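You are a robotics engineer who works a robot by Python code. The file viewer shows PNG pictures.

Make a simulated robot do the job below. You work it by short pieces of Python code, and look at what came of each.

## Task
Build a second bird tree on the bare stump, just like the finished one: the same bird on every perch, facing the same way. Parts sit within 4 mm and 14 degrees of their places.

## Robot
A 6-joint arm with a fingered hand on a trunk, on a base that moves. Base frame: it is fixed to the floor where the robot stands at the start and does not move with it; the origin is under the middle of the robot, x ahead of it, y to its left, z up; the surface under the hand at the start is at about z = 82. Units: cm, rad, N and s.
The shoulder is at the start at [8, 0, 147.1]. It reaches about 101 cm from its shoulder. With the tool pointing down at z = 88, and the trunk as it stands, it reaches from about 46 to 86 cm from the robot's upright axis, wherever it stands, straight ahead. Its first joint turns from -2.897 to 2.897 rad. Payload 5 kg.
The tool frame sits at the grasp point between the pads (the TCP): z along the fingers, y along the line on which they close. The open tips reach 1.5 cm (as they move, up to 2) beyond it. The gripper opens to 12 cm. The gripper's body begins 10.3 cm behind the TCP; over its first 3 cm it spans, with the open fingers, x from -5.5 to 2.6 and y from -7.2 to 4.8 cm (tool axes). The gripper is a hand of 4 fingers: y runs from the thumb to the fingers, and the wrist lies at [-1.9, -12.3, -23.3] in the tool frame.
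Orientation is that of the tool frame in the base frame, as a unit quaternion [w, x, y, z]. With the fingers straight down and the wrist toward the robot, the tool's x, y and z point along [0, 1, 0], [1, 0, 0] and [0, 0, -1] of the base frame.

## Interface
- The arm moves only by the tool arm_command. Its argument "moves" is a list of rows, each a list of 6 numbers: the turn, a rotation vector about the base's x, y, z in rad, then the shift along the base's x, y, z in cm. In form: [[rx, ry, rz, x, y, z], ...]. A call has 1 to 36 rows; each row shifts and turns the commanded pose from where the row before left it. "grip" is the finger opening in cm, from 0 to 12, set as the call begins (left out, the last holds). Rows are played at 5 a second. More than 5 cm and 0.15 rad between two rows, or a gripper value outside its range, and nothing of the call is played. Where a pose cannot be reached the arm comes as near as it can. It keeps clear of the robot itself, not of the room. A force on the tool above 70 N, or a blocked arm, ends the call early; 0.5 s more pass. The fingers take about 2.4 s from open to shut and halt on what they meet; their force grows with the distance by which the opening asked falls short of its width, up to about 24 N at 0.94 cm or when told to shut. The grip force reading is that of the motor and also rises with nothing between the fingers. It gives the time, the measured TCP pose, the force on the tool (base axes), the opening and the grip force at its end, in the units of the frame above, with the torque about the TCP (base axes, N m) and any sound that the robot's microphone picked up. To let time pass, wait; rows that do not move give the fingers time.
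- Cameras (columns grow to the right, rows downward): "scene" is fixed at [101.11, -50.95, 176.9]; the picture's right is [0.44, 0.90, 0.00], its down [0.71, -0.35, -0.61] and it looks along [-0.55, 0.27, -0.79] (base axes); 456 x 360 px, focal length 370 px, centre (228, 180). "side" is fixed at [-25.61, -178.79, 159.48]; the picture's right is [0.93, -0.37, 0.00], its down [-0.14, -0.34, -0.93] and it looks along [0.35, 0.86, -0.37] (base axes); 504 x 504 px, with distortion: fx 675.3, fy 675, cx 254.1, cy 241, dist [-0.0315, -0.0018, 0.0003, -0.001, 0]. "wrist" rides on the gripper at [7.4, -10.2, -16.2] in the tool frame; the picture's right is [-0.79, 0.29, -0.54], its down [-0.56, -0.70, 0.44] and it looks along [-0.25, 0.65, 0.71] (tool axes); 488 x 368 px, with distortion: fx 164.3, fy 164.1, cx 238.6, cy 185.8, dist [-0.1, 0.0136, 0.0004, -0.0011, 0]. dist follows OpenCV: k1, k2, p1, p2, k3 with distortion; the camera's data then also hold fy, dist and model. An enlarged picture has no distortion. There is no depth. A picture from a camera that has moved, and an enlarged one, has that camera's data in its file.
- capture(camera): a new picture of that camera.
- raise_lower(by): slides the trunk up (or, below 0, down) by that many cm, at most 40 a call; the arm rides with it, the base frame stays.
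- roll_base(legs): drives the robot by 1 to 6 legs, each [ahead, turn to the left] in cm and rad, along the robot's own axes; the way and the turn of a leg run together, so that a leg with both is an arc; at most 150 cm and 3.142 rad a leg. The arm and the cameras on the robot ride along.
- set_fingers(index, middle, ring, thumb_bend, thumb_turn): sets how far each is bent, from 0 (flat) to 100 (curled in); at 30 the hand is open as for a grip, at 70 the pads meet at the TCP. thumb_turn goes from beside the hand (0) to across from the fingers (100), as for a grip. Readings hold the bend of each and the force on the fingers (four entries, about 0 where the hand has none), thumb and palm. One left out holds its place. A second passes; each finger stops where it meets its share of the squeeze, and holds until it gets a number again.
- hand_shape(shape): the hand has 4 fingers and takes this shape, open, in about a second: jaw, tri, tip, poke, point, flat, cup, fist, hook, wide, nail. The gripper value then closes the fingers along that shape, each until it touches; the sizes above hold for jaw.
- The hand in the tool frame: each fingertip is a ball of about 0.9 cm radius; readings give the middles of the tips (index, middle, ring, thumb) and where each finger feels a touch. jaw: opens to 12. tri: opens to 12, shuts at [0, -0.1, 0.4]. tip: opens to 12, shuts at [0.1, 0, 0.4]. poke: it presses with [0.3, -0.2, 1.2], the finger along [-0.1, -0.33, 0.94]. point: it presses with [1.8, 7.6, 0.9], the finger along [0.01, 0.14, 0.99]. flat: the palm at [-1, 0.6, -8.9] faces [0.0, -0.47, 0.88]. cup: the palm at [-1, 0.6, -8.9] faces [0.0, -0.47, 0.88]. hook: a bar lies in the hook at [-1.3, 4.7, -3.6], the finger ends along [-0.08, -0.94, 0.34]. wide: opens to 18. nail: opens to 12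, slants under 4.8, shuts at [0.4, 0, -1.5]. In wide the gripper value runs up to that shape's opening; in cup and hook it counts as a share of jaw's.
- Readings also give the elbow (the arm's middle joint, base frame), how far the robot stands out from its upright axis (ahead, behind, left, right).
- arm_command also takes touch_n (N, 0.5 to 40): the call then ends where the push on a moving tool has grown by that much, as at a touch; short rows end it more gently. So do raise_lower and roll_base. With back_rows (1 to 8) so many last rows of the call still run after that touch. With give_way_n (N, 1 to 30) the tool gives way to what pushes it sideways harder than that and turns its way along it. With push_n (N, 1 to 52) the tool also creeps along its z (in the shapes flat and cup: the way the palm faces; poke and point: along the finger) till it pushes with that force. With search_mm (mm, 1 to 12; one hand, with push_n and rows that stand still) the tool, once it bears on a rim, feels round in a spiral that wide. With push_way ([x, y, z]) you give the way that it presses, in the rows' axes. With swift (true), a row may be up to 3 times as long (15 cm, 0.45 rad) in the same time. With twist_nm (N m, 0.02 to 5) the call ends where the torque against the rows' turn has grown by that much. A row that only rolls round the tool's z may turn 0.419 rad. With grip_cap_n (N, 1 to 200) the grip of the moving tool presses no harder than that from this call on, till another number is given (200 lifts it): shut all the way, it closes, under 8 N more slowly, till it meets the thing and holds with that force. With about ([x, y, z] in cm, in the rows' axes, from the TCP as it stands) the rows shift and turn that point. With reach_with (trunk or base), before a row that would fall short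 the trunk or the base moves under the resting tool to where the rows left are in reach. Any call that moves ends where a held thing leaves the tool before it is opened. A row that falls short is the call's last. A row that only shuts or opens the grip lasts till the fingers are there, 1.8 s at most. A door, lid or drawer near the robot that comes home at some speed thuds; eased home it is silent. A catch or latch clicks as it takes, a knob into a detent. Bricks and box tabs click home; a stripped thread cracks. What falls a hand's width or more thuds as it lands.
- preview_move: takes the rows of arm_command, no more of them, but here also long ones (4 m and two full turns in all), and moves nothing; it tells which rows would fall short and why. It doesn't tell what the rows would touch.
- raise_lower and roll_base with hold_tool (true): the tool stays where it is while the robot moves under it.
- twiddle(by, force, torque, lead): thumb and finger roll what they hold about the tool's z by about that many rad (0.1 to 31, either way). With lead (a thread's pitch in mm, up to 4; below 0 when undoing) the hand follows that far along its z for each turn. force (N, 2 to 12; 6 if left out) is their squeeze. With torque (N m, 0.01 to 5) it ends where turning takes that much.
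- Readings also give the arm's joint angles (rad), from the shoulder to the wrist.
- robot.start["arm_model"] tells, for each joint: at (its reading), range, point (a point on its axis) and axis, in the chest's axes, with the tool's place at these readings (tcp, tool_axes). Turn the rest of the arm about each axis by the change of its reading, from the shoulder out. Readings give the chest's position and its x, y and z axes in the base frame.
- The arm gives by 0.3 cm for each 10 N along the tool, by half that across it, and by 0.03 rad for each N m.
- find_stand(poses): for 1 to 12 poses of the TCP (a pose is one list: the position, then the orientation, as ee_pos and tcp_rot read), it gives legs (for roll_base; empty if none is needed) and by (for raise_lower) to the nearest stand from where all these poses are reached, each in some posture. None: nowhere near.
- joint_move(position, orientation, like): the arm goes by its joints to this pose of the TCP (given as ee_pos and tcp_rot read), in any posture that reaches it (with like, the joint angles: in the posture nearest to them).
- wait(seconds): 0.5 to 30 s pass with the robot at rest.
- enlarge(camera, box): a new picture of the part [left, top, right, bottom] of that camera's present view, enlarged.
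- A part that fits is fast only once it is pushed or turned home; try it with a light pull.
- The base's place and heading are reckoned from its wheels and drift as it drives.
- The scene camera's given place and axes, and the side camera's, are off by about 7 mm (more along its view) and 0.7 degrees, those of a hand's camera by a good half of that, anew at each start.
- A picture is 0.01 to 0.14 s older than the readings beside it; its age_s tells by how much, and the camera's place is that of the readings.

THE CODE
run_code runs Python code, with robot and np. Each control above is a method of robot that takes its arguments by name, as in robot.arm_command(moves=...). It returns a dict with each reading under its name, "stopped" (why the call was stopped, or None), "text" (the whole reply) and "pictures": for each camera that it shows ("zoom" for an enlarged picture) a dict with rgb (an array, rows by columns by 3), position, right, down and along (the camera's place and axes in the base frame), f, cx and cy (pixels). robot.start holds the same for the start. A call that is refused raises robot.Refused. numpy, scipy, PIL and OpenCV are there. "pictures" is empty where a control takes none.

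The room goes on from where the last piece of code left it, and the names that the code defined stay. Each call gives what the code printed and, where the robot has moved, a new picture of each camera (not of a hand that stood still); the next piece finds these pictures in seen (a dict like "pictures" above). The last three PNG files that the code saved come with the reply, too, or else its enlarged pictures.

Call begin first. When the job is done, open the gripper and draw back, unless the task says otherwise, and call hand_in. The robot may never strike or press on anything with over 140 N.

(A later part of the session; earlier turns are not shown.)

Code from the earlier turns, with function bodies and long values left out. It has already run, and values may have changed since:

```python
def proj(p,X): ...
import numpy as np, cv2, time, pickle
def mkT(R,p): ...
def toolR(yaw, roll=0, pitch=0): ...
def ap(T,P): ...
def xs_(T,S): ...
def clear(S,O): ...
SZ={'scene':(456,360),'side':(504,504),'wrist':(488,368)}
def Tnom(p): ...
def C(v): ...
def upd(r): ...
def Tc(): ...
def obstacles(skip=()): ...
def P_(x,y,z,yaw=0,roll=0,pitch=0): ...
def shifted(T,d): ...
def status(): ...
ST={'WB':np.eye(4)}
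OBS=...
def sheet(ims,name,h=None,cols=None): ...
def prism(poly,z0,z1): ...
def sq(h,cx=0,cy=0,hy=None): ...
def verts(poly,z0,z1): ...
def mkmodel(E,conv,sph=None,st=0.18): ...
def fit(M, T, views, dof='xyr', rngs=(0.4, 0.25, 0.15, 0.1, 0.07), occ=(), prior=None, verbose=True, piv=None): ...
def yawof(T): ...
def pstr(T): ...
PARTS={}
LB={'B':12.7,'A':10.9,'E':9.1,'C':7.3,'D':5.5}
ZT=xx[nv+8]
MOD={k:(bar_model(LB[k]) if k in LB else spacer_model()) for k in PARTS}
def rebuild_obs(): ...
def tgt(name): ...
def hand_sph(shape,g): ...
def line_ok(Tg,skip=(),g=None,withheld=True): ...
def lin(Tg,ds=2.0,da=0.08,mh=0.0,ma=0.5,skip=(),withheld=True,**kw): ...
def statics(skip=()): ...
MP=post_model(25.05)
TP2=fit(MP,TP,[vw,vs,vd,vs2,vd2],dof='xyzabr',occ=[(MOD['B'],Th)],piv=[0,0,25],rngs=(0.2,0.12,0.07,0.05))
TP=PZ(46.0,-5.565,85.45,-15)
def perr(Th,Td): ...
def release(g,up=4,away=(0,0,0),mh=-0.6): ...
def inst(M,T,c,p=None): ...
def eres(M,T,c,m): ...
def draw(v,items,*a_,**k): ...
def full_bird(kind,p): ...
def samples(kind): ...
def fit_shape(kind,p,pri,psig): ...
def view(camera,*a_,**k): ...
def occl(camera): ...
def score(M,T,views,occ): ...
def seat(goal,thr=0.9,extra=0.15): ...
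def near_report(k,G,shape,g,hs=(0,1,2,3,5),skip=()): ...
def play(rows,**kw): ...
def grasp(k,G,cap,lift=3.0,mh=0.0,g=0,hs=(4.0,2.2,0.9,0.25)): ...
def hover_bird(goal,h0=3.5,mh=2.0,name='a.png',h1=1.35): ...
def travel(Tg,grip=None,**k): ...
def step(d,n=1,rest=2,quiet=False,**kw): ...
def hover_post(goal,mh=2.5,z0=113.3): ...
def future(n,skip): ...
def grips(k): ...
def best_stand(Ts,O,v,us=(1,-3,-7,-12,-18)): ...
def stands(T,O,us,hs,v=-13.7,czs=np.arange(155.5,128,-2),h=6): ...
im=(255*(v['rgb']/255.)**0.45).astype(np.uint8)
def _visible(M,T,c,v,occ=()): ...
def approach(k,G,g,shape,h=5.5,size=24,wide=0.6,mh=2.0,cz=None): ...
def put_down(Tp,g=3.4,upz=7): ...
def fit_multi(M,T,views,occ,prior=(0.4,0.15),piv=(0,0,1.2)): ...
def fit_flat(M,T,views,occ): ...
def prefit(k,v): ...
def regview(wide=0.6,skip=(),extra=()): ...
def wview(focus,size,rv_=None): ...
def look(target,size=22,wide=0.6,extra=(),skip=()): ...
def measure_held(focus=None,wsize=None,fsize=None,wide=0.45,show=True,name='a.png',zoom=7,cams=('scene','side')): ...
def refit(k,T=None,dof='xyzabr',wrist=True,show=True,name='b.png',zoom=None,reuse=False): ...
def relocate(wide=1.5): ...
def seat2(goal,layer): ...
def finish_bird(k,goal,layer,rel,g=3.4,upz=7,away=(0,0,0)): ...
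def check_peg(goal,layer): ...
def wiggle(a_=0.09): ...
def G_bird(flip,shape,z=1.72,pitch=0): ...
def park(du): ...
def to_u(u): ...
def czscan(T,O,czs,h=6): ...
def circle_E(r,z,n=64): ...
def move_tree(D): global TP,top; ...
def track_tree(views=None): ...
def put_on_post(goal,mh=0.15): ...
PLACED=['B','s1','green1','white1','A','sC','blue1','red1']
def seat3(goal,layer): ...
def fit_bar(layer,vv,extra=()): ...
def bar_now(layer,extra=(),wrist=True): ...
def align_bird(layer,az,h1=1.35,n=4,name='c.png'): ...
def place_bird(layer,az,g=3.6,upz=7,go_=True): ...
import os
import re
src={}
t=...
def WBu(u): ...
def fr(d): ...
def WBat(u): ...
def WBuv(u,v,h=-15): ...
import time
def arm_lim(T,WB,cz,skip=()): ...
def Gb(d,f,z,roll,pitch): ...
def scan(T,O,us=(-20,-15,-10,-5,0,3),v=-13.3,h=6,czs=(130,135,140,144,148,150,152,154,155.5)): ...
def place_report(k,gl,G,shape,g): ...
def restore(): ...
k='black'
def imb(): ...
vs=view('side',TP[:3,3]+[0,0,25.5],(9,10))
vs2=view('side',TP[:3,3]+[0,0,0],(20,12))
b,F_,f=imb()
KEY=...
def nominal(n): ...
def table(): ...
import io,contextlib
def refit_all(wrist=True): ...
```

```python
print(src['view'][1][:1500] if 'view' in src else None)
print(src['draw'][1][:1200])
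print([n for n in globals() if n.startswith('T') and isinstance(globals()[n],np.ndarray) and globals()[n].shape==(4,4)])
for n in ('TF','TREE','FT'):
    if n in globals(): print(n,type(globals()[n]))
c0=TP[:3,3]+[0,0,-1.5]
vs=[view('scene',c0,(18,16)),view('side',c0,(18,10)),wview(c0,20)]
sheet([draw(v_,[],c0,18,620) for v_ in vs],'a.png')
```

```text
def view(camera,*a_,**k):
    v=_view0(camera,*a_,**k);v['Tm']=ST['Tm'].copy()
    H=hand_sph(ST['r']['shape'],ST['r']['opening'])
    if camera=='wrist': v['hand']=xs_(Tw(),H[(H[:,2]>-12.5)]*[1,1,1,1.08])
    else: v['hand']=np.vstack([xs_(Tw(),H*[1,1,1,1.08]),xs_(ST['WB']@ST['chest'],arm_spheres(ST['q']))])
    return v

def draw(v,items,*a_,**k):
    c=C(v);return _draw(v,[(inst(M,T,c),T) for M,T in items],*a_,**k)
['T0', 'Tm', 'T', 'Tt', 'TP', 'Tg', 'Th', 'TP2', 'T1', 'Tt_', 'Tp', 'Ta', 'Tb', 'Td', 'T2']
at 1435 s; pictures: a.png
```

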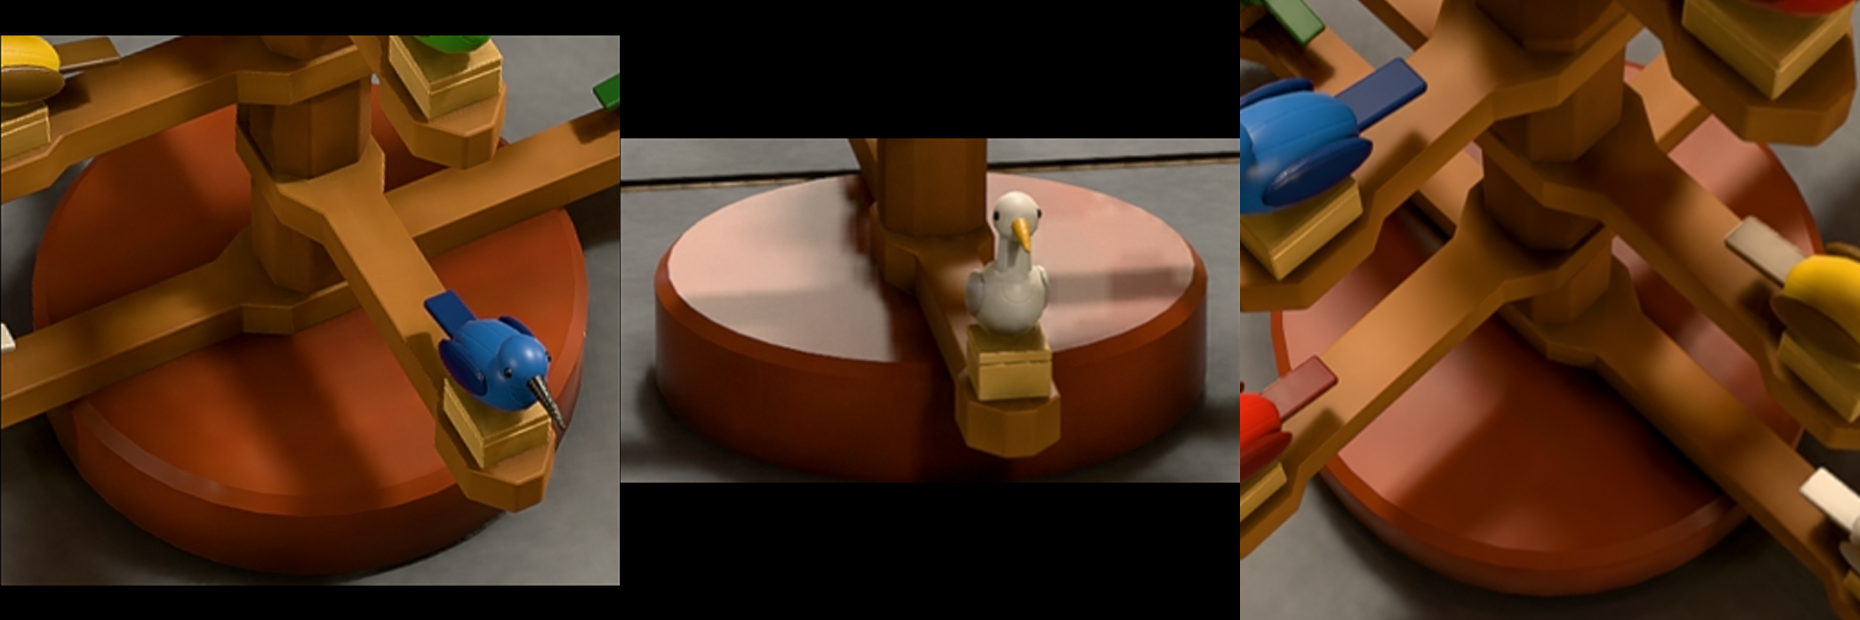

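```python
from PIL import Image
fs=sorted(os.listdir('pics'),key=lambda s:int(s.split('_')[0]) if s.split('_')[0].isdigit() else -1);print(len(fs),fs[:5],fs[-5:])
im=Image.open('pics/'+fs[-1]);print(im.size,im.info)
print(pstr(TP2));print(MP.keys(),MP['P'].min(0),MP['P'].max(0))
t=open('lib1.py').read();print(t[:6000])
```

```text
12226 ['000_scene.png', '000_wrist.json', '000_scene.json', '000_wrist.png', '000_side.json'] ['6692_zoom.json', '6693_zoom.json', '6693_zoom.png', '6694_zoom.png', '6694_zoom.json']
Traceback (most recent call last):
  File "code168", line 3, in <module>
    im=Image.open('pics/'+fs[-1]);print(im.size,im.info)
PIL.UnidentifiedImageError: cannot identify image file 'pics/6694_zoom.json'
at 1435 s; pictures: none, as the robot has not moved
```

```python
print(open('pics/'+fs[-1]).read()[:900])
print(pstr(TP2));print(MP.keys(),MP['P'].min(0),MP['P'].max(0))
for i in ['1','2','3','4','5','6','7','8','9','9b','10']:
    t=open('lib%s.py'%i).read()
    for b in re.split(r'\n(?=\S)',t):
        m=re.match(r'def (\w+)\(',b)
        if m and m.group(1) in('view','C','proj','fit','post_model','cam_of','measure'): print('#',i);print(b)
```

```text
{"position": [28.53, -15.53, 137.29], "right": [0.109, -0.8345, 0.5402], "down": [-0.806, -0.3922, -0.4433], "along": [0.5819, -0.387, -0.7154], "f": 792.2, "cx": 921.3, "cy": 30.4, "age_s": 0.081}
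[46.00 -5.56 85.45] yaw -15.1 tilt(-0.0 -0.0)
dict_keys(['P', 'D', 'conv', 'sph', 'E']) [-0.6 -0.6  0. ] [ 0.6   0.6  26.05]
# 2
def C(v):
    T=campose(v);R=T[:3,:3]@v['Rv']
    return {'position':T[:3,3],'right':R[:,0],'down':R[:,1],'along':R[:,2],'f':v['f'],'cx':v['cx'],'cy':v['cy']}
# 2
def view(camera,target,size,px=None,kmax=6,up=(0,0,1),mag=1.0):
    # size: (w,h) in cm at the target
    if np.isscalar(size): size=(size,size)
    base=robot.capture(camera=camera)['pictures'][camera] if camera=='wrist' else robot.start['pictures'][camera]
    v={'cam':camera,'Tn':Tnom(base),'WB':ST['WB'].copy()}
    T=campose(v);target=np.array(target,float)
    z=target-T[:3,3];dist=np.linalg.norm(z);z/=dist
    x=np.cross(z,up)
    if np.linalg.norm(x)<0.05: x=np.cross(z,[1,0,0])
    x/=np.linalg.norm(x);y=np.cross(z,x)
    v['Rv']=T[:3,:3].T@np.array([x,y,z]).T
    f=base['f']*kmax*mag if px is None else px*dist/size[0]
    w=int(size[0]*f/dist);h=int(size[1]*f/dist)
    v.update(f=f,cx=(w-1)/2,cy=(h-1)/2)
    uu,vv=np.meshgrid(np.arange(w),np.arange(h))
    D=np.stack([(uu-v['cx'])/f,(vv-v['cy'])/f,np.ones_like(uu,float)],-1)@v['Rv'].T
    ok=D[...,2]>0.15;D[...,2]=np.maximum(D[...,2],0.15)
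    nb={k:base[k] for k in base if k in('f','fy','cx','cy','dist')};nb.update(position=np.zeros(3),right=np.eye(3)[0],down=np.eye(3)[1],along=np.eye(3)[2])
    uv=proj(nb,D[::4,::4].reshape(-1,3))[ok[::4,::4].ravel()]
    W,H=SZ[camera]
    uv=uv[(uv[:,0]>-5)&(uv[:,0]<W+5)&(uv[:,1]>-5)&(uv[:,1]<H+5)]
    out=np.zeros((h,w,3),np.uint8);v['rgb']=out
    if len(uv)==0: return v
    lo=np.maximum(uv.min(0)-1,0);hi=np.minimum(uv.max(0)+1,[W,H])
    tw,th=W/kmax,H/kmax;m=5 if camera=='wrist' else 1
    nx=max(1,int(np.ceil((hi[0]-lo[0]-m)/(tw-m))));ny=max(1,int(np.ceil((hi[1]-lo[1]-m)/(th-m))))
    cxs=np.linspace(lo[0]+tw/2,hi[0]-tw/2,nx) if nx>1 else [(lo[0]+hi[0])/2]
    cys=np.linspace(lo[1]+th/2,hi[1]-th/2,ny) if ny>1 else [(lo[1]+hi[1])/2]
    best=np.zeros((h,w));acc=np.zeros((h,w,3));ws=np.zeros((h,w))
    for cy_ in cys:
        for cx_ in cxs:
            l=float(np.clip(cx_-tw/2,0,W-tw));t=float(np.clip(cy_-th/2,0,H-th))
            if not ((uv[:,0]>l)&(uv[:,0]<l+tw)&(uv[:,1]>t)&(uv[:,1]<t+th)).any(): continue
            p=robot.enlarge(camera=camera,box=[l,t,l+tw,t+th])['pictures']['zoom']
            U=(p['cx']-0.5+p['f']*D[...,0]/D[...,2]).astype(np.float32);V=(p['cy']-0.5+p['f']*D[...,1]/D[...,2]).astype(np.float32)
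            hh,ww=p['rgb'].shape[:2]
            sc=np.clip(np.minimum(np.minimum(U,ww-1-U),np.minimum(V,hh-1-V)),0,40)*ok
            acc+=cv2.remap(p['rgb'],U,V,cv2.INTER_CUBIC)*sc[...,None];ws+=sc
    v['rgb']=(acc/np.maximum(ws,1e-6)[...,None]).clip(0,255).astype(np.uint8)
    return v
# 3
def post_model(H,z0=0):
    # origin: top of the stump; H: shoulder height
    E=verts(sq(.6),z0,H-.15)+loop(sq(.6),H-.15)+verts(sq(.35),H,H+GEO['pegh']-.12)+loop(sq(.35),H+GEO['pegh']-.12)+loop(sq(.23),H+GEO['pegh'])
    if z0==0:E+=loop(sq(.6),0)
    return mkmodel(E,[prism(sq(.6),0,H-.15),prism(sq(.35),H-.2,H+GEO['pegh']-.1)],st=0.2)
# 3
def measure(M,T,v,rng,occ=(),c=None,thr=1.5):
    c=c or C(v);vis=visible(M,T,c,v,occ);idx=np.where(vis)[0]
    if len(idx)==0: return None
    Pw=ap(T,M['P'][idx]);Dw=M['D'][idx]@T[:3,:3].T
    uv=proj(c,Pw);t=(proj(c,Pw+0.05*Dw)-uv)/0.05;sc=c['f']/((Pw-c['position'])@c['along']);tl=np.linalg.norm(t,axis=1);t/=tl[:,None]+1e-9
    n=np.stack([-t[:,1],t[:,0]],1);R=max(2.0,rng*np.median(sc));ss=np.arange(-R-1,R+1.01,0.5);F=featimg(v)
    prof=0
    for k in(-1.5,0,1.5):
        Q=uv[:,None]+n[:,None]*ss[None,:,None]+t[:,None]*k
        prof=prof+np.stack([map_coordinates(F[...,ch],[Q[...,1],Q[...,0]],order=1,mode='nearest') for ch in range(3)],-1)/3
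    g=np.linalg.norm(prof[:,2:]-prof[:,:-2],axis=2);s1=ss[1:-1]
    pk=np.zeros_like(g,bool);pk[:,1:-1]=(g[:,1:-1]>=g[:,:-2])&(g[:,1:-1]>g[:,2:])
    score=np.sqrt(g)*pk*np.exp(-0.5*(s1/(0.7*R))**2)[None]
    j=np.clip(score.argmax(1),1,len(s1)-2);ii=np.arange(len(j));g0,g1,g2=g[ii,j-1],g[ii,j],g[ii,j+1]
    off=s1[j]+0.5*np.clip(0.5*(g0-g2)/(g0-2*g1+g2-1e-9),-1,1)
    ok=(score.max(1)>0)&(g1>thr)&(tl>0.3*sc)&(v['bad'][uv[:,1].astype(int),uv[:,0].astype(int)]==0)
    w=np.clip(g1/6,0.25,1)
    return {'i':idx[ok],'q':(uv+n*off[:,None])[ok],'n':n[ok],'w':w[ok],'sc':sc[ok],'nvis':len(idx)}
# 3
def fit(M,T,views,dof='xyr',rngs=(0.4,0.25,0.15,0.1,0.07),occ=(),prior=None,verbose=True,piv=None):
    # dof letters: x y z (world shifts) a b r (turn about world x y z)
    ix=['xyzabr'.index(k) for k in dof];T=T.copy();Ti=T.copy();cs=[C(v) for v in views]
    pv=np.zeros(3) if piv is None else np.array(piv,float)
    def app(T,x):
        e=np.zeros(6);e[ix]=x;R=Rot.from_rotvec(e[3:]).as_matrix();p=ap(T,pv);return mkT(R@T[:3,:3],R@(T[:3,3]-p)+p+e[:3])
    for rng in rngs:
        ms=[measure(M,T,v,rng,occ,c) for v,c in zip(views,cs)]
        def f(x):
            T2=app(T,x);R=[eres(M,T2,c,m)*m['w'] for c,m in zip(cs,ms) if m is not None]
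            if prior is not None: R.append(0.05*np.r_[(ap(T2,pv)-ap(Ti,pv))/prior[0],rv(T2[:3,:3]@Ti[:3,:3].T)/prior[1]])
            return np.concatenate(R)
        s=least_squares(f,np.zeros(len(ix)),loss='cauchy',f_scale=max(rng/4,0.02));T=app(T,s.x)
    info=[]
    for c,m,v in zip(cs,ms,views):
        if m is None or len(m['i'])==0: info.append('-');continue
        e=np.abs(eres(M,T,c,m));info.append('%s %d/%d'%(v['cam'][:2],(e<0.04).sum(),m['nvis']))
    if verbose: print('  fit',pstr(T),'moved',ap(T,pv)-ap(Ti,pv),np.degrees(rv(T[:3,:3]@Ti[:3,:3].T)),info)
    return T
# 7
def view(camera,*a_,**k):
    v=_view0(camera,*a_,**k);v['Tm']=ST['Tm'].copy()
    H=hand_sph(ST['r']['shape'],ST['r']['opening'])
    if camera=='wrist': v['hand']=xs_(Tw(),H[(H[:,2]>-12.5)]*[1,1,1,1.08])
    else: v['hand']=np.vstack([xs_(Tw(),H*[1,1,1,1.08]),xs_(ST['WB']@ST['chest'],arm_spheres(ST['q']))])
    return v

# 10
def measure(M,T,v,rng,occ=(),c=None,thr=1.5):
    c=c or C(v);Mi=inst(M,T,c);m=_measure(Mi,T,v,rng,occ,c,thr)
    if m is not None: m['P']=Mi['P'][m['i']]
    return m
at 1435 s; pictures: none, as the robot has not moved
```

```python
import json
Mq=mkmodel(verts(sq(.6),20.5,24.7),[prism(sq(.6),0,24.9)],st=0.1)
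res={'scene':[],'side':[]};t0=time.time()
cand=[]
for f in fs:
    if not f.endswith('_zoom.json'): continue
    j=json.load(open('pics/'+f));p=np.array(j['position'])
    cam='scene' if np.linalg.norm(p-[101.11,-50.95,176.9])<0.1 else 'side' if np.linalg.norm(p-[-25.61,-178.79,159.48])<0.1 else None
    if cam is None: continue
    base=robot.start['pictures'][cam];W,H=SZ[cam]
    if j['f']<base['f']*5.5: continue
    v_={'cam':cam,'Tn':Tnom(base),'WB':ST['WB'].copy(),'Rv':np.eye(3),'f':j['f'],'cx':j['cx']-0.5,'cy':j['cy']-0.5,'hand':np.array([[0,0,0,0.01]]),'Tm':ST['Tm']}
    uv=proj(C(v_),ap(TP,np.array([[0,0,20.5],[0,0,24.7]])))
    if (uv[:,0]>35).all() and (uv[:,0]<W-35).all() and (uv[:,1]>10).all() and (uv[:,1]<H-10).all(): cand.append((int(f.split('_')[0]),f,v_))
print(len(cand))
for idx,f,v_ in cand:
    if idx>6150: continue
    v_['rgb']=np.array(Image.open('pics/'+f.replace('.json','.png')).convert('RGB'))
    best=None
    for T0_ in (TP,TP2):
        try:
            T1=fit(Mq,T0_,[v_],dof='xyr',rngs=(0.12,0.07,0.05),prior=(0.1,0.5),verbose=False);s_=score(Mq,T1,[v_],[])
        except Exception as e: continue
        if best is None or s_>best[0]: best=(s_,T1)
    if best: res[v_['cam']].append((idx,best[0],yawof(best[1]),best[1][0,3],best[1][1,3]))
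    v_.pop('rgb');[v_.pop(x,None) for x in ('F','bad','feat')]
print(time.time()-t0)
for cam in res:
    A_=np.array(res[cam]);print(cam,len(A_),np.percentile(A_[:,1],[10,50,90]))
    thr=np.percentile(A_[:,1],55)
    for lo in range(0,6200,500):
        m=(A_[:,0]>=lo)&(A_[:,0]<lo+500)&(A_[:,1]>thr)
        if m.sum(): print('  ',lo,m.sum(),np.round(np.median(A_[m,2:],0),2),np.round(A_[m,2].std(),2))
```

```text
359
32.4181923866272
scene 174 [0.26 0.69 0.84]
   0 3 [-15.78  47.2   -6.56] 2.53
   500 3 [-15.85  47.23  -6.61] 0.05
   1000 4 [-15.57  47.14  -6.52] 0.03
   1500 2 [-15.8   47.23  -6.6 ] 0.02
   2000 8 [-15.83  47.24  -6.61] 0.1
   2500 10 [-13.56  46.01  -5.72] 2.48
   3000 9 [-9.82 45.99 -5.7 ] 2.31
   3500 2 [-9.82 45.99 -5.7 ] 0.01
   4000 11 [-10.85  46.01  -5.72] 1.93
   4500 10 [-9.95 46.   -5.7 ] 0.04
   5000 15 [-10.21  45.99  -5.7 ] 0.98
   5500 1 [-10.49  45.85  -5.57] 0.0
side 130 [0.34 0.74 0.82]
   0 2 [-15.47  45.95  -5.69] 0.02
   500 3 [-15.35  45.93  -5.7 ] 0.02
   1000 6 [-15.55  46.    -5.56] 0.08
   1500 2 [-15.35  45.97  -5.63] 0.03
   2000 1 [-15.55  46.02  -5.57] 0.0
   2500 3 [-14.76  46.09  -5.57] 0.38
   3000 9 [-14.17  46.03  -5.71] 0.32
   3500 2 [-14.58  46.05  -5.64] 0.17
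   4000 8 [-14.38  46.08  -5.57] 0.2
   4500 16 [-14.74  46.03  -5.7 ] 0.22
   5000 7 [-14.89  46.03  -5.71] 0.21
at 1435 s; pictures: none, as the robot has not moved
```

```python
from scipy.ndimage import map_coordinates,gaussian_filter1d
out={'scene':[],'side':[]};strips={'scene':[],'side':[]}
for idx,f,v_ in cand:
    if idx>5700: continue
    c=C(v_);img=np.array(Image.open('pics/'+f.replace('.json','.png')).convert('RGB')).astype(float)
    ctr=TP[:3,3];d=c['position']-ctr;az=np.arctan2(d[1],d[0]);t=np.array([-np.sin(az),np.cos(az),0])
    ss=np.arange(-1.3,1.3,0.005);zs=np.arange(21.3,24.6,0.05)
    P=ctr+ss[None,:,None]*t+zs[:,None,None]*np.array([0,0,1.]);uv=proj(c,P.reshape(-1,3))
    S=np.stack([map_coordinates(img[...,ch],[uv[:,1],uv[:,0]],order=3,mode='nearest') for ch in range(3)],-1).reshape(len(zs),len(ss),3)
    pr=np.median(S,0);strips[v_['cam']].append((idx,pr))
for cam in strips:
    im=np.vstack([np.repeat(p[None],4,0) for i,p in strips[cam]]).clip(0,255).astype(np.uint8)
    im=np.ascontiguousarray(im)
    for n_,(i,p) in enumerate(strips[cam]):
        if n_%10==0: cv2.putText(im,str(i),(2,n_*4+10),0,0.4,(255,255,255),1)
    Image.fromarray(im).save('a.png' if cam=='scene' else 'b.png')
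```

```text
at 1435 s; pictures: a.png, b.png
```

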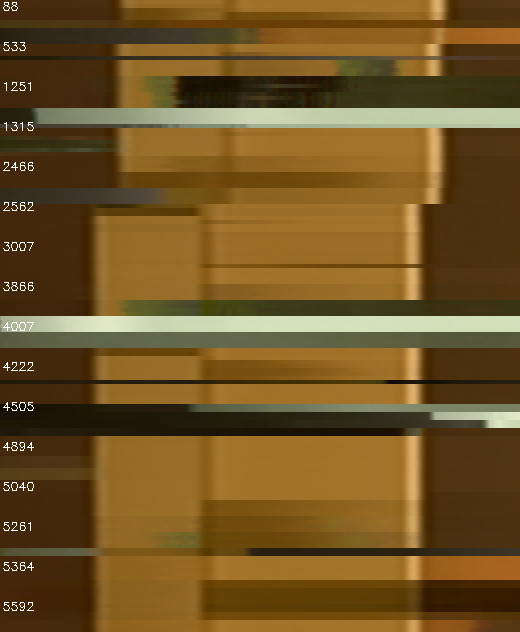

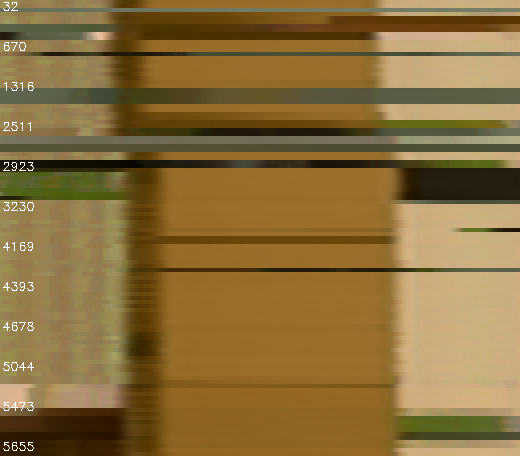

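```python
P=MOD['B']['P'];print(np.unique(np.round(P[(P[:,0]>10)&(P[:,2]<0.01)][:,:2],2),axis=0)[::3].tolist())
print(pstr(PARTS['B']),ST['r']['fingertips'],ST['r']['opening'])
HS=hand_sph('jaw',6.0);tips_=HS[HS[:,2]>-0.3];print(tips_)
def clear_rep(T,shape,g,lim=2.0):
    S=xs_(T,hand_sph(shape,g));o={}
    for n,O_ in OBS.items():
        d=clear(S,O_)
        if d<lim: o[n]=round(float(d),2)
    o['table']=round(float((S[:,2]-S[:,3]).min()-ZT),2);return o
TB=PARTS['B']  # +x of the bar points to the white bird; +y of the bar points away from the robot
print(TB[:3,0],TB[:3,1])
tip=tips_[tips_[:,0].argmax()][:3]
for roll in (0,10,20,30):
    R=toolR(-14,roll,0);pw=ap(TB,np.array([13.0,1.3+0.9+0.5,0.75]));T=mkT(R,pw-R@tip)
    print(roll,pstr(T),clear_rep(T,'jaw',6),[clear_rep(shifted(T,[0,0,h]),'jaw',6) for h in (3,6)],scan(T,obstacles(),us=(-18.7,)))
```

```text
[]
[46.06 -5.72 85.40] yaw -103.2 tilt(-0.5 0.1) [[0.72, 2.57, 0.4], [-1.38, 2.66, 0.32], [-3.62, 2.8, 0.12], [0.03, -2.8, 0.24]] 3.69
[[ 0.   -4.13 -0.04  0.95]
 [ 0.   -3.95  0.35  0.95]
 [ 0.85  4.43 -0.14  0.93]
 [ 0.85  4.19  0.18  0.93]
 [ 0.85  3.95  0.5   0.93]
 [-1.42  4.43 -0.14  0.93]
 [-1.42  4.19  0.18  0.93]
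 [-1.42  3.95  0.5   0.93]
 [-3.55  4.43 -0.14  0.93]
 [-3.55  4.19  0.18  0.93]
 [-3.55  3.95  0.5   0.93]]
[-0.23 -0.97 -0.  ] [ 0.97 -0.23  0.01]
0 [41.22 -18.75 86.03] yaw 76.0 tilt(0.0 0.0) {'B': 0.09, 'E': -0.24, 'white1': 0.23, 'yellow1': 0.94, 'table': 2.71} [{'B': 1.16, 'E': 0.49, 'white1': 0.23, 'yellow1': 0.04, 'table': 5.71}, {'white1': 0.76, 'yellow1': -0.64, 'table': 8.71}] [(-18.7, 155.5, 6.5, 0.98)]
10 [41.23 -18.71 85.89] yaw 76.0 tilt(2.4 9.7) {'B': 0.11, 'E': 1.43, 'white1': 0.09, 'table': 1.95} [{'B': 1.15, 'E': 1.75, 'white1': 0.21, 'yellow1': 1.52, 'table': 4.95}, {'white1': 0.81, 'yellow1': 0.84, 'table': 7.95}] [(-18.7, 155.5, 7.9, 1.0)]
20 [41.24 -18.65 85.75] yaw 76.0 tilt(4.7 19.0) {'B': 0.14, 'white1': 0.15, 'table': 1.24} [{'B': 1.09, 'white1': 0.19, 'table': 4.24}, {'white1': 0.78, 'table': 7.24}] [(-18.7, 155.5, 9.6, 1.01)]
30 [41.26 -18.57 85.63] yaw 76.0 tilt(6.9 27.8) {'B': 0.14, 'white1': 0.23, 'table': 0.59} [{'B': 0.77, 'white1': 0.17, 'table': 3.59}, {'white1': 0.66, 'table': 6.59}] [(-18.7, 155.5, 8.9, 1.01)]
at 1435 s; pictures: none, as the robot has not moved
```

```python
P=MOD['B']['P'];print(P.min(0),P.max(0));Q=P[(P[:,0]>10)&(P[:,2]<P[:,2].min()+0.01)&(P[:,1]>0)];print(np.round(Q[np.argsort(Q[:,0])][::2,:2],2).tolist())
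tip=np.array([0.85,3.95,0.5])
for roll in (12,16,20):
  for xb in (12.9,13.3):
    R=toolR(-14,roll,0);o=[]
    for lat in (3.9,2.6,2.1):
        pw=ap(TB,np.array([xb,lat,0.7]));T=mkT(R,pw-R@tip);o.append(clear_rep(T,'jaw',6))
    pw=ap(TB,np.array([xb,3.9,0.7]));T=mkT(R,pw-R@tip)
    print(roll,xb,o,'|',[clear_rep(shifted(T,[0,0,h]),'jaw',6) for h in (3,6,9)])
```

```text
[-14.6   -1.6    0.12] [14.6   1.6   2.13]
[[10.32, 0.9], [11.08, 0.9], [11.3, 0.97], [11.7, 1.23], [11.92, 1.3], [12.44, 1.3], [12.96, 1.3], [13.48, 1.3], [13.69, 1.22], [14.1, 0.83], [14.51, 0.44], [14.6, 0.36]]
12 12.9 [{'B': 1.66, 'E': 1.9, 'white1': 1.22, 'table': 2.39}, {'B': 0.38, 'E': 1.76, 'white1': 0.74, 'table': 2.38}, {'B': -0.1, 'E': 1.7, 'white1': 0.66, 'table': 2.38}] | [{'white1': 1.77, 'yellow1': 1.51, 'table': 5.39}, {'yellow1': 1.67, 'table': 8.39}, {'table': 11.39}]
12 13.3 [{'B': 1.62, 'white1': 1.35, 'table': 2.39}, {'B': 0.32, 'white1': 0.89, 'table': 2.38}, {'B': -0.18, 'white1': 0.67, 'table': 2.38}] | [{'white1': 1.82, 'yellow1': 1.9, 'table': 5.39}, {'table': 8.39}, {'table': 11.39}]
16 12.9 [{'B': 1.66, 'white1': 1.31, 'table': 2.09}, {'B': 0.38, 'white1': 0.84, 'table': 2.08}, {'B': -0.1, 'white1': 0.68, 'table': 2.08}] | [{'white1': 1.77, 'table': 5.09}, {'table': 8.09}, {'table': 11.09}]
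16 13.3 [{'B': 1.62, 'white1': 1.48, 'table': 2.09}, {'B': 0.32, 'white1': 0.95, 'table': 2.08}, {'B': -0.18, 'white1': 0.67, 'table': 2.08}] | [{'white1': 1.82, 'table': 5.09}, {'table': 8.09}, {'table': 11.09}]
20 12.9 [{'B': 1.66, 'white1': 1.32, 'table': 1.8}, {'B': 0.38, 'white1': 0.78, 'table': 1.79}, {'B': -0.1, 'white1': 0.69, 'table': 1.79}] | [{'white1': 1.77, 'table': 4.8}, {'table': 7.8}, {'table': 10.8}]
20 13.3 [{'B': 1.62, 'white1': 1.41, 'table': 1.8}, {'B': 0.32, 'white1': 0.88, 'table': 1.79}, {'B': -0.18, 'white1': 0.67, 'table': 1.79}] | [{'white1': 1.82, 'table': 4.8}, {'table': 7.8}, {'table': 10.8}]
at 1435 s; pictures: none, as the robot has not moved
```

```python
RN=toolR(-14,16,0)
def Tn_(lat,h=0):
    pw=ap(TB,np.array([12.9,lat,0.7]));return mkT(RN,pw-RN@tip+[0,0,h])
print(ST['r']['shape'])
travel(Tn_(3.9,10),grip=6.0)
relocate(0.6)
print(line_ok(Tn_(3.9,0)))
lin(Tn_(3.9,4));lin(Tn_(3.9,0));status();print(ST['r']['fingertips'])
relocate(0.4)
f_=ap(TB,np.array([12.9,0,1.5]));sheet([draw(v_,[(MOD['B'],PARTS['B'])],f_,12,420) for v_ in (wview(f_,16),view('scene',f_,14),view('side',f_,14))],'a.png')
```

```text
jaw
  plan ends: arm 28.2 10.8 hand 16.8 2.9 self 11.3 8.7
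  path nodes 2 rows 14 min clear [10.84  2.93]
  reg [ 0.09 -0.13  0.07] [-0.02 -0.09  0.02] 2614/3269 tcp shift [ 0.12 -0.13  0.08]
  uvh [-18.54 -13.65 -14.56]
[7.83 1.31 8.6  0.92]
t 1441.6 p [ 43.   -19.06  86.45] cmd [ 42.88 -19.13  86.39] F [0.0, -0.4, -0.2] open 5.85 gf 0.1 ff [0.1, 0.0, 0.0, 0.0, 0.0, 0.1] q [ 0.05  0.19  0.    1.26  0.36 -0.83 -0.14] chestz 155.4
[[0.79, 3.89, 0.38], [-1.34, 3.9, 0.39], [-3.57, 3.98, 0.13], [-0.01, -4.0, 0.35]]
  reg [ 0.02  0.06 -0.02] [ 0.08 -0.07  0.04] 1646/2052 tcp shift [ 0.04  0.09 -0.02]
  uvh [-18.52 -13.6  -14.52]
at 1442 s; pictures: scene, wrist, side, a.png
```

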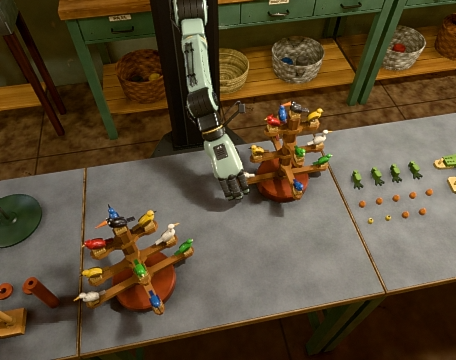

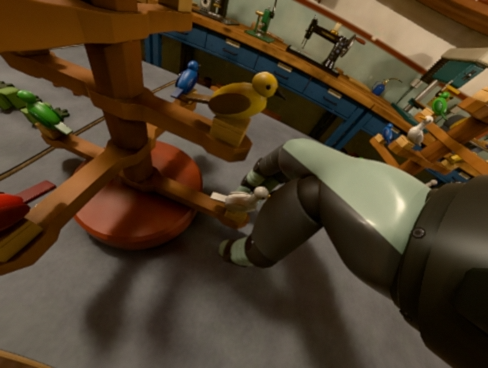

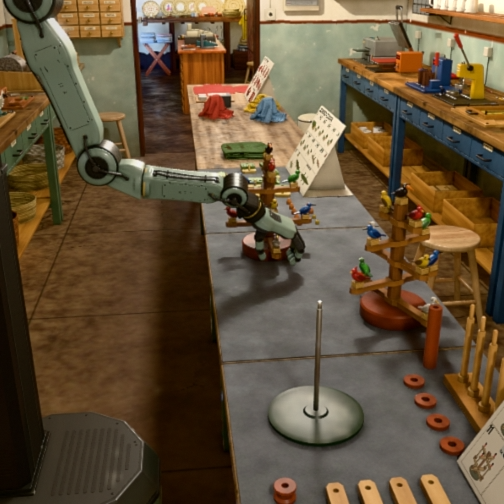

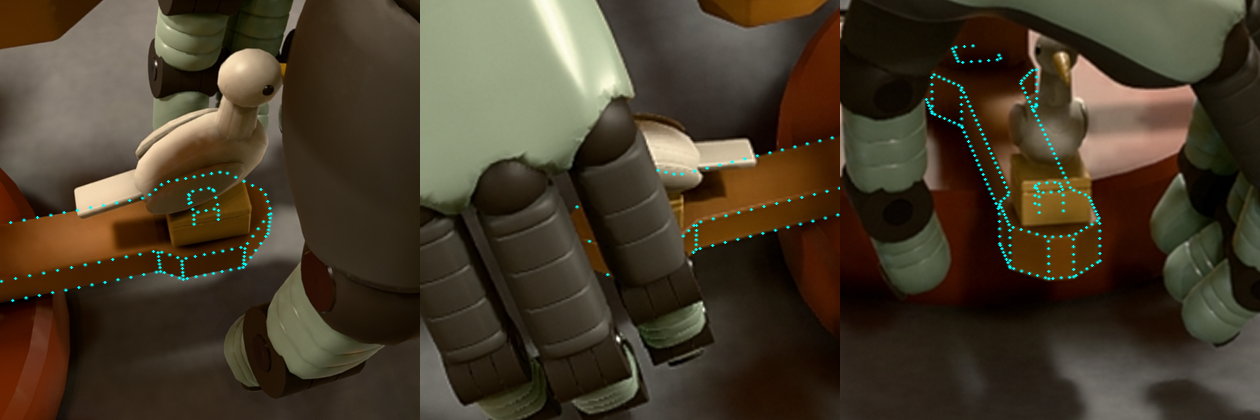

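```python
def byaw(n='B'):
    T=PARTS[n];f_=T[:3,3]+[0,0,1];fs_=(2*LB[n]+6,14);vv=[view(c,f_,fs_) for c in('scene','side')]
    occ=[it for it in statics((n,)) if np.linalg.norm(it[1][:2,3]-T[:2,3])<16]
    PARTS[n]=fit(MOD[n],T,vv,dof='xyr',occ=occ,prior=(0.2,0.08),rngs=(0.2,0.12,0.07,0.05),verbose=False)
    return (yawof(PARTS[n])-yawof(nominal(n))+90)%180-90,PARTS[n][:2,3]-TP[:2,3]
y0,_=byaw();print('start',y0,_)
lin(Tn_(2.55));print(byaw(),ST['r']['finger forces'])
dirn=-TB[:3,1]*[1,1,0]
for i in range(14):
    step(dirn*0.05,1,1);y,d=byaw();ff=ST['r']['finger forces'];print(i,round(y,2),d.round(2),ff)
    if y<0.3 or max(ff)>2.0: break
print(y)
```

```text
start 1.1448847323200937 [ 0.04 -0.03]
(np.float64(1.1447438924888615), array([ 0.04, -0.03])) [0.0, 0.0, 0.0, 0.0, 0.1, 0.0]
  z 86.31 F [0.1, 0.4, -0.2] ff [0.1, 0.0, 0.0, 0.0]
0 1.15 [ 0.04 -0.03] [0.1, 0.0, 0.0, 0.1, 0.0, 0.0]
  z 86.34 F [-0.3, -0.2, 1.0] ff [0.0, 0.0, 0.1, 0.0]
1 1.15 [ 0.04 -0.03] [0.0, 0.0, 0.1, 0.0, 0.0, 0.0]
  z 86.32 F [-1.0, -0.2, 0.4] ff [0.2, 0.1, 0.0, 0.0]
2 1.16 [ 0.04 -0.02] [0.2, 0.1, 0.0, 0.0, 0.0, 0.0]
  z 86.31 F [0.5, -0.3, -0.6] ff [0.0, 0.1, 0.0, 0.0]
3 1.15 [ 0.04 -0.03] [0.0, 0.1, 0.0, 0.0, 0.0, 0.1]
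  z 86.27 F [-0.1, 0.8, -0.9] ff [0.5, 0.0, 0.0, 0.0]
4 1.13 [ 0.04 -0.03] [0.5, 0.0, 0.0, 0.0, 0.0, 0.0]
  z 86.24 F [1.0, -0.2, -0.2] ff [0.5, 0.1, 0.1, 0.1]
5 1.12 [ 0.04 -0.03] [0.5, 0.1, 0.1, 0.0, 0.1, 0.0]
  z 86.22 F [0.9, 0.2, -0.4] ff [0.5, 0.0, 0.1, 0.0]
6 0.69 [ 0.03 -0.02] [0.5, 0.0, 0.1, 0.1, 0.0, 0.0]
  z 86.30 F [0.7, 0.6, -0.1] ff [0.2, 0.0, 0.0, 0.1]
7 0.27 [ 0.03 -0.03] [0.2, 0.0, 0.0, 0.1, 0.1, 0.0]
0.27275301405944674
at 1447 s; pictures: scene, wrist, side, 6812_zoom.png, 6813_zoom.png, 6814_zoom.png
```

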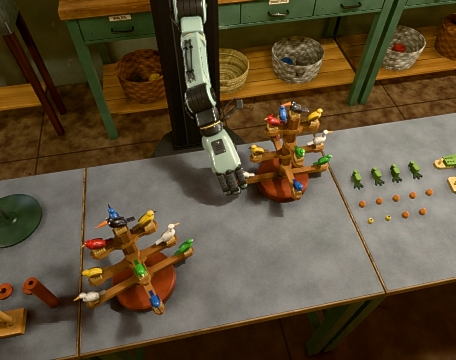

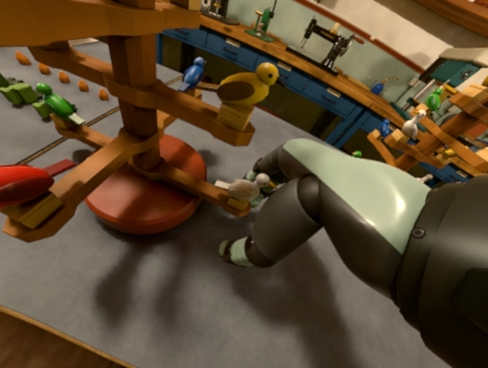

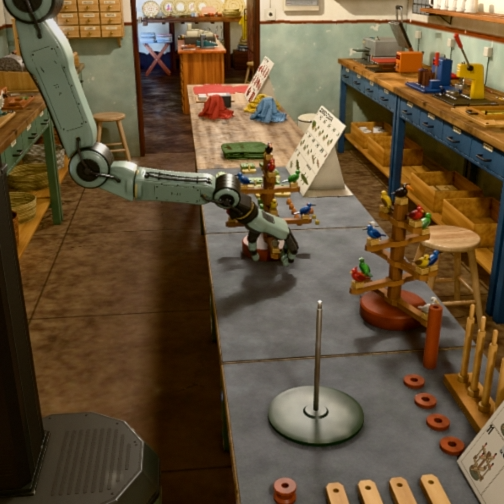

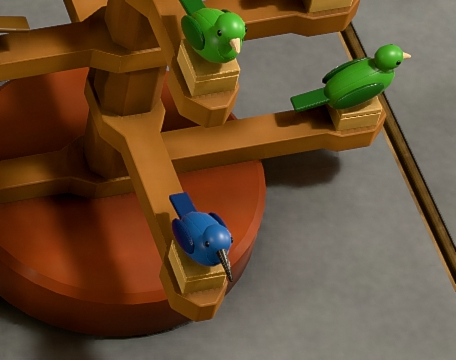

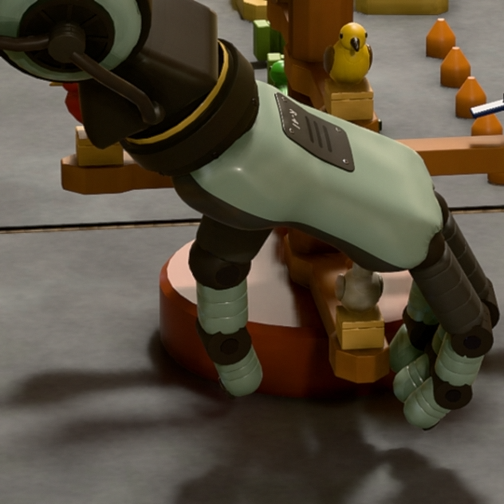

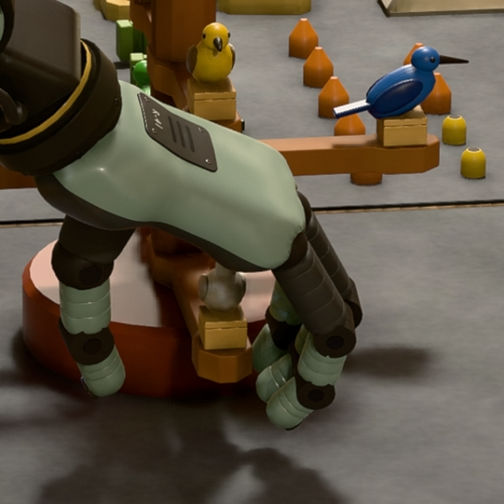

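```python
lin(Tn_(2.6));
for n in LB: print(n,byaw(n))
rebuild_obs()
```

```text
B (np.float64(0.3470712738165389), array([ 0.03, -0.02]))
A (np.float64(0.14842837754940774), array([ 0.02, -0.02]))
E (np.float64(0.28093166378602064), array([-0.02,  0.02]))
C (np.float64(0.7435590513661623), array([-0.03, -0.02]))
D (np.float64(-1.374290076815285), array([-0.01, -0.01]))
at 1447 s; pictures: scene, wrist, side, 6840_zoom.png, 6841_zoom.png, 6842_zoom.png
```

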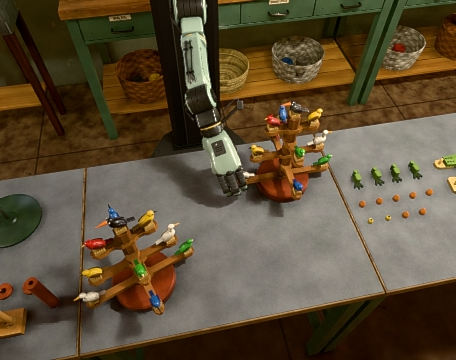

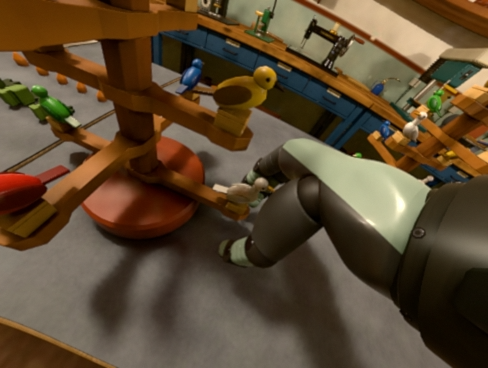

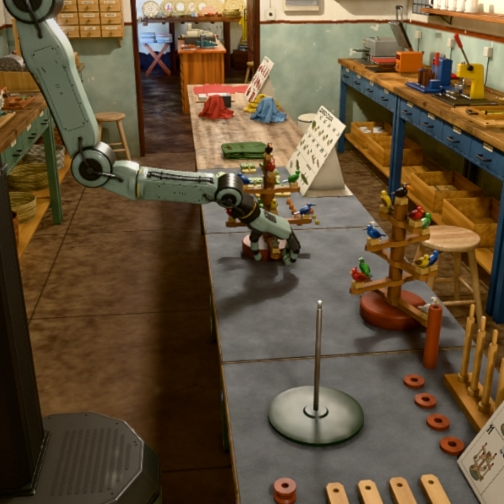

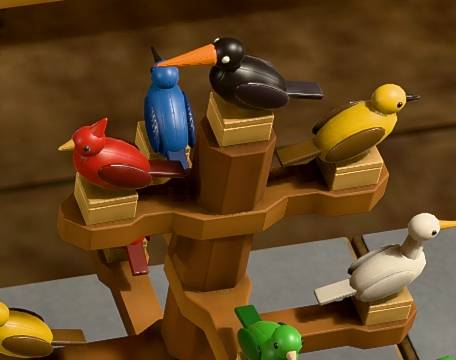

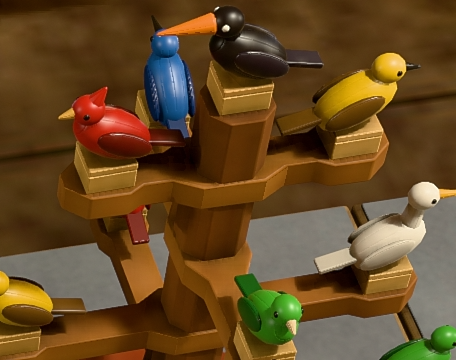

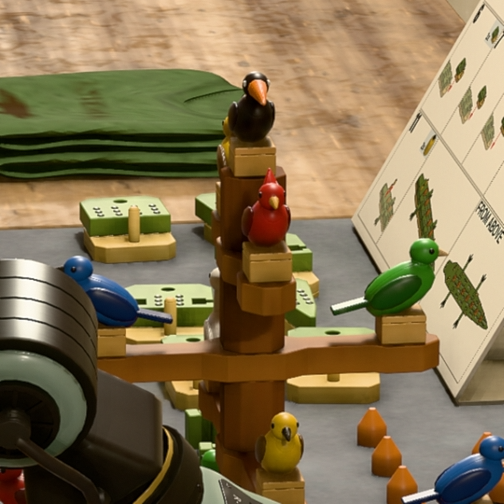

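```python
lin(Tn_(3.9));print(line_ok(Tn_(3.9,10)));lin(Tn_(3.9,10))
to_u(-18.5)
refit_all();table()
```

```text
[8.04 1.65 8.55 0.89]
  plan ends: arm 10.8 28.1 hand 3.0 16.7 self 8.6 11.2
  path nodes 2 rows 13 min clear [11.53  3.87]
  drove: clear 16.6 stopped None uvh [-18.52 -13.6  -14.52]
  reg [-0.1  -0.01  0.09] [0.08 0.02 0.13] 2284/4862 tcp shift [-0.08  0.03  0.08]
  uvh [-18.62 -13.72 -14.38]
  reg [ 0.   -0.02  0.09] [ 0.08  0.01 -0.  ] 2308/4859 tcp shift [-0.    0.    0.08]
B  [-0.01  0.01 -0.01] [-0.05 -0.01  0.04] ['wr 168/252', 'sc 246/295', 'si 144/223']
A  [-0.01 -0.01  0.  ] [0.08 0.01 0.09] ['wr 151/193', 'sc 148/183', 'si 258/328']
E  [-0.01 -0.   -0.01] [-0.02  0.02  0.05] ['wr 182/242', 'sc 195/245', 'si 135/218']
C  [-0.   -0.01 -0.  ] [0.03 0.07 0.12] ['wr 163/191', 'sc 143/171', 'si 169/285']
D  [-0.01  0.   -0.01] [-0.04  0.13  0.14] ['wr 162/211', 'sc 193/232', 'si 67/172']
s1  [-0.03  0.01 -0.02] [-0.23  0.03 -0.78] ['wr 54/62', 'sc 56/65', 'si 70/112']
sC  [-0.   -0.01 -0.  ] [-0.42  0.18 -1.58] ['wr 46/65', 'sc 72/97', 'si 48/75']
sN  [-0.04  0.01 -0.02] [ 0.15  1.02 -0.14] ['wr 54/68', 'sc 54/69', 'si 49/87']
sM  [ 0.01 -0.01  0.  ] [-0.03 -0.41 -2.24] ['wr 56/70', 'sc 78/100', 'si 68/92']
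sF  [-0.02  0.   -0.01] [-0.1  -0.   -0.36] ['wr 113/132', 'sc 114/155', 'si 59/110']
green1  [ 0.14 -0.03 -0.02] [ 0.09 -0.13 -0.84] ['wr 156/236', 'sc 186/256', 'si 69/106']
white1  [-0.19  0.04 -0.01] [-0.17 -0.2  -0.68] ['wr 178/264', 'sc 258/311', 'si 140/257']
blue1  [-0.03 -0.12 -0.01] [-0.07 -0.03 -0.63] ['wr 58/91', 'sc 201/286', 'si 227/289']
red1  [0.02 0.12 0.  ] [ 0.08 -0.31 -0.69] ['wr 172/244', 'sc 60/101', 'si 191/286']
white2  [ 0.08 -0.   -0.02] [ 0.17 -0.15 -0.59] ['wr 168/247', 'sc 212/273', 'si 15/31']
yellow1  [-0.1   0.02 -0.01] [ 0.05  0.26 -0.56] ['wr 188/256', 'sc 231/284', 'si 165/247']
green2  [-0.02 -0.06 -0.01] [-0.14 -0.01 -0.79] ['wr 173/247', 'sc 196/284', 'si 208/295']
blue2  [ 0.01  0.07 -0.  ] [ 0.03  0.02 -0.59] ['wr 227/270', 'sc 101/163', 'si 153/285']
yellow2  [ 0.05 -0.   -0.02] [-0.06 -0.22 -0.6 ] ['wr 153/194', 'sc 175/238', 'si 32/72']
red2  [-0.04  0.01 -0.  ] [-0.14 -0.04 -0.44] ['wr 229/283', 'sc 225/294', 'si 156/250']
black  [ 0.    0.02 -0.02] [-0.   -0.18  0.29] ['wr 218/281', 'sc 218/292', 'si 110/250']
B        B0        d(mm) [ 0.2 -0.1 -0.1] |0.3| yaw +0.4 tilt 0.5
A        B1        d(mm) [ 0.1 -0.2 -0.3] |0.4| yaw +0.2 tilt 0.5
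E        B2        d(mm) [-0.3  0.1 -0.2] |0.3| yaw +0.3 tilt 0.7
C        B3        d(mm) [-0.2 -0.4 -0.5] |0.6| yaw +0.9 tilt 0.5
D        B4        d(mm) [-0.1 -0.1 -0.1] |0.2| yaw -1.2 tilt 0.7
s1       S0        d(mm) [ 0.1 -0.   0.1] |0.1| yaw -0.4 tilt 0.5
sC       S1        d(mm) [-0.4  0.2 -0. ] |0.5| yaw -0.6 tilt 0.7
sN       S2        d(mm) [-0.2 -0.5 -0.3] |0.6| yaw +0.2 tilt 1.0
sM       S3        d(mm) [-0.3 -0.5 -0. ] |0.5| yaw -1.2 tilt 0.8
sF       S4        d(mm) [ 0.2 -0.1 -0.1] |0.3| yaw -0.5 tilt 0.6
green1   (0, 90)   d(mm) [-1.3  0.7  0. ] |1.5| yaw -0.4 tilt 0.7
white1   (0, -90)  d(mm) [ 0.9 -0.2  0.1] |0.9| yaw -1.0 tilt 0.6
blue1    (1, 0)    d(mm) [ 0.5 -0.7 -0.1] |0.9| yaw -0.4 tilt 1.3
red1     (1, 180)  d(mm) [-0.2 -1.2 -0.3] |1.3| yaw -0.1 tilt 1.6
white2   (2, 90)   d(mm) [-1.3  1.3 -0.3] |1.8| yaw +0.2 tilt 0.6
yellow1  (2, -90)  d(mm) [-0.1  0.4 -0.2] |0.4| yaw -0.8 tilt 1.3
green2   (3, 0)    d(mm) [-0.1  0.1 -0.3] |0.4| yaw -0.1 tilt 1.1
blue2    (3, 180)  d(mm) [-0.5 -2.4 -0.3] |2.5| yaw -1.0 tilt 1.5
yellow2  (4, 90)   d(mm) [ 0.3  0.5 -0.4] |0.7| yaw +0.8 tilt 0.9
red2     (4, -90)  d(mm) [-1.6  0.  -0.2] |1.6| yaw +0.7 tilt 1.0
black    top       d(mm) [-0.9  0.3 -0.1] |1.0| yaw -0.9 tilt 1.0
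at 1455 s; pictures: scene, wrist, side, 7034_zoom.png, 7035_zoom.png, 7036_zoom.png
```

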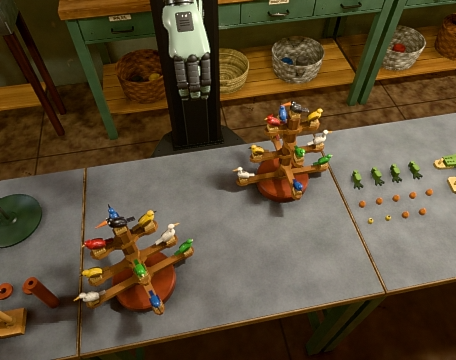

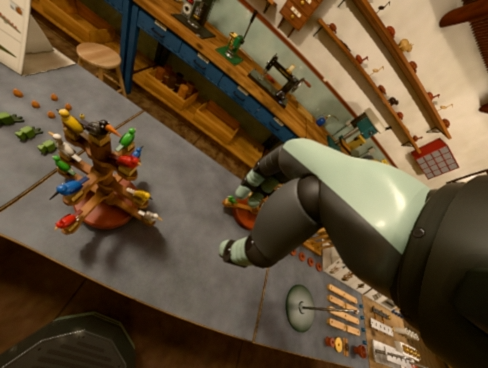

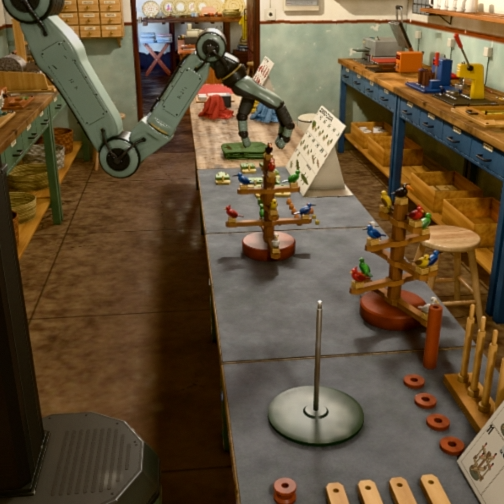

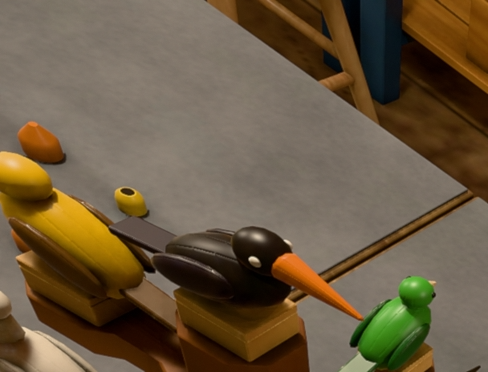

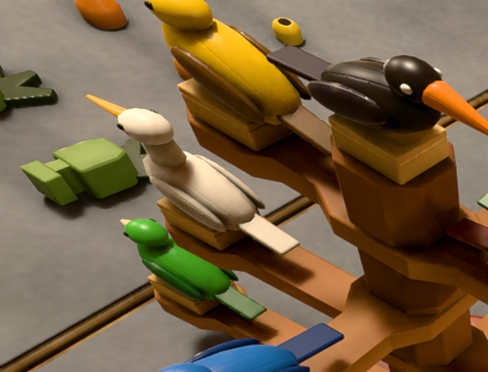

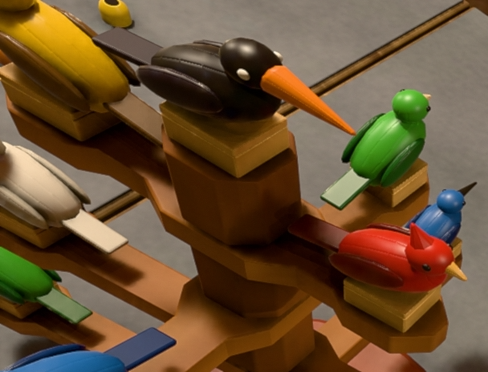

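```python
cF=np.array([57.5,-55.5,99.]);
Ot=OBS['tree'];print(Ot[Ot[:,2]>110][:,:3].mean(0))
cF[:2]=Ot[Ot[:,2]>112.5][:,:2].mean(0);cN=TP[:3,3]+[0,0,13.5]
sheet([draw(view('scene',c_,(36,36)),[],c_,36,760) for c_ in (cF,cN)],'a.png')
sheet([draw(view('side',c_,(36,38)),[],c_,38,760) for c_ in (cF,cN)],'b.png')
rows=[]
for cam in ('scene','side'):
    a=robot.start['pictures'][cam]['rgb'];b=robot.capture(camera=cam)['pictures'][cam]['rgb']
    d=np.abs(cv2.GaussianBlur(a,(3,3),0).astype(int)-cv2.GaussianBlur(b,(3,3),0)).clip(0,85).astype(np.uint8)*3
    r_=np.hstack([a,b,d]);rows.append(cv2.resize(r_,(1512,int(r_.shape[0]*1512/r_.shape[1]))))
Image.fromarray(np.vstack(rows)).save('c.png')
```

```text
[ 58.47 -55.13 112.69]
at 1455 s; pictures: a.png, b.png, c.png
```

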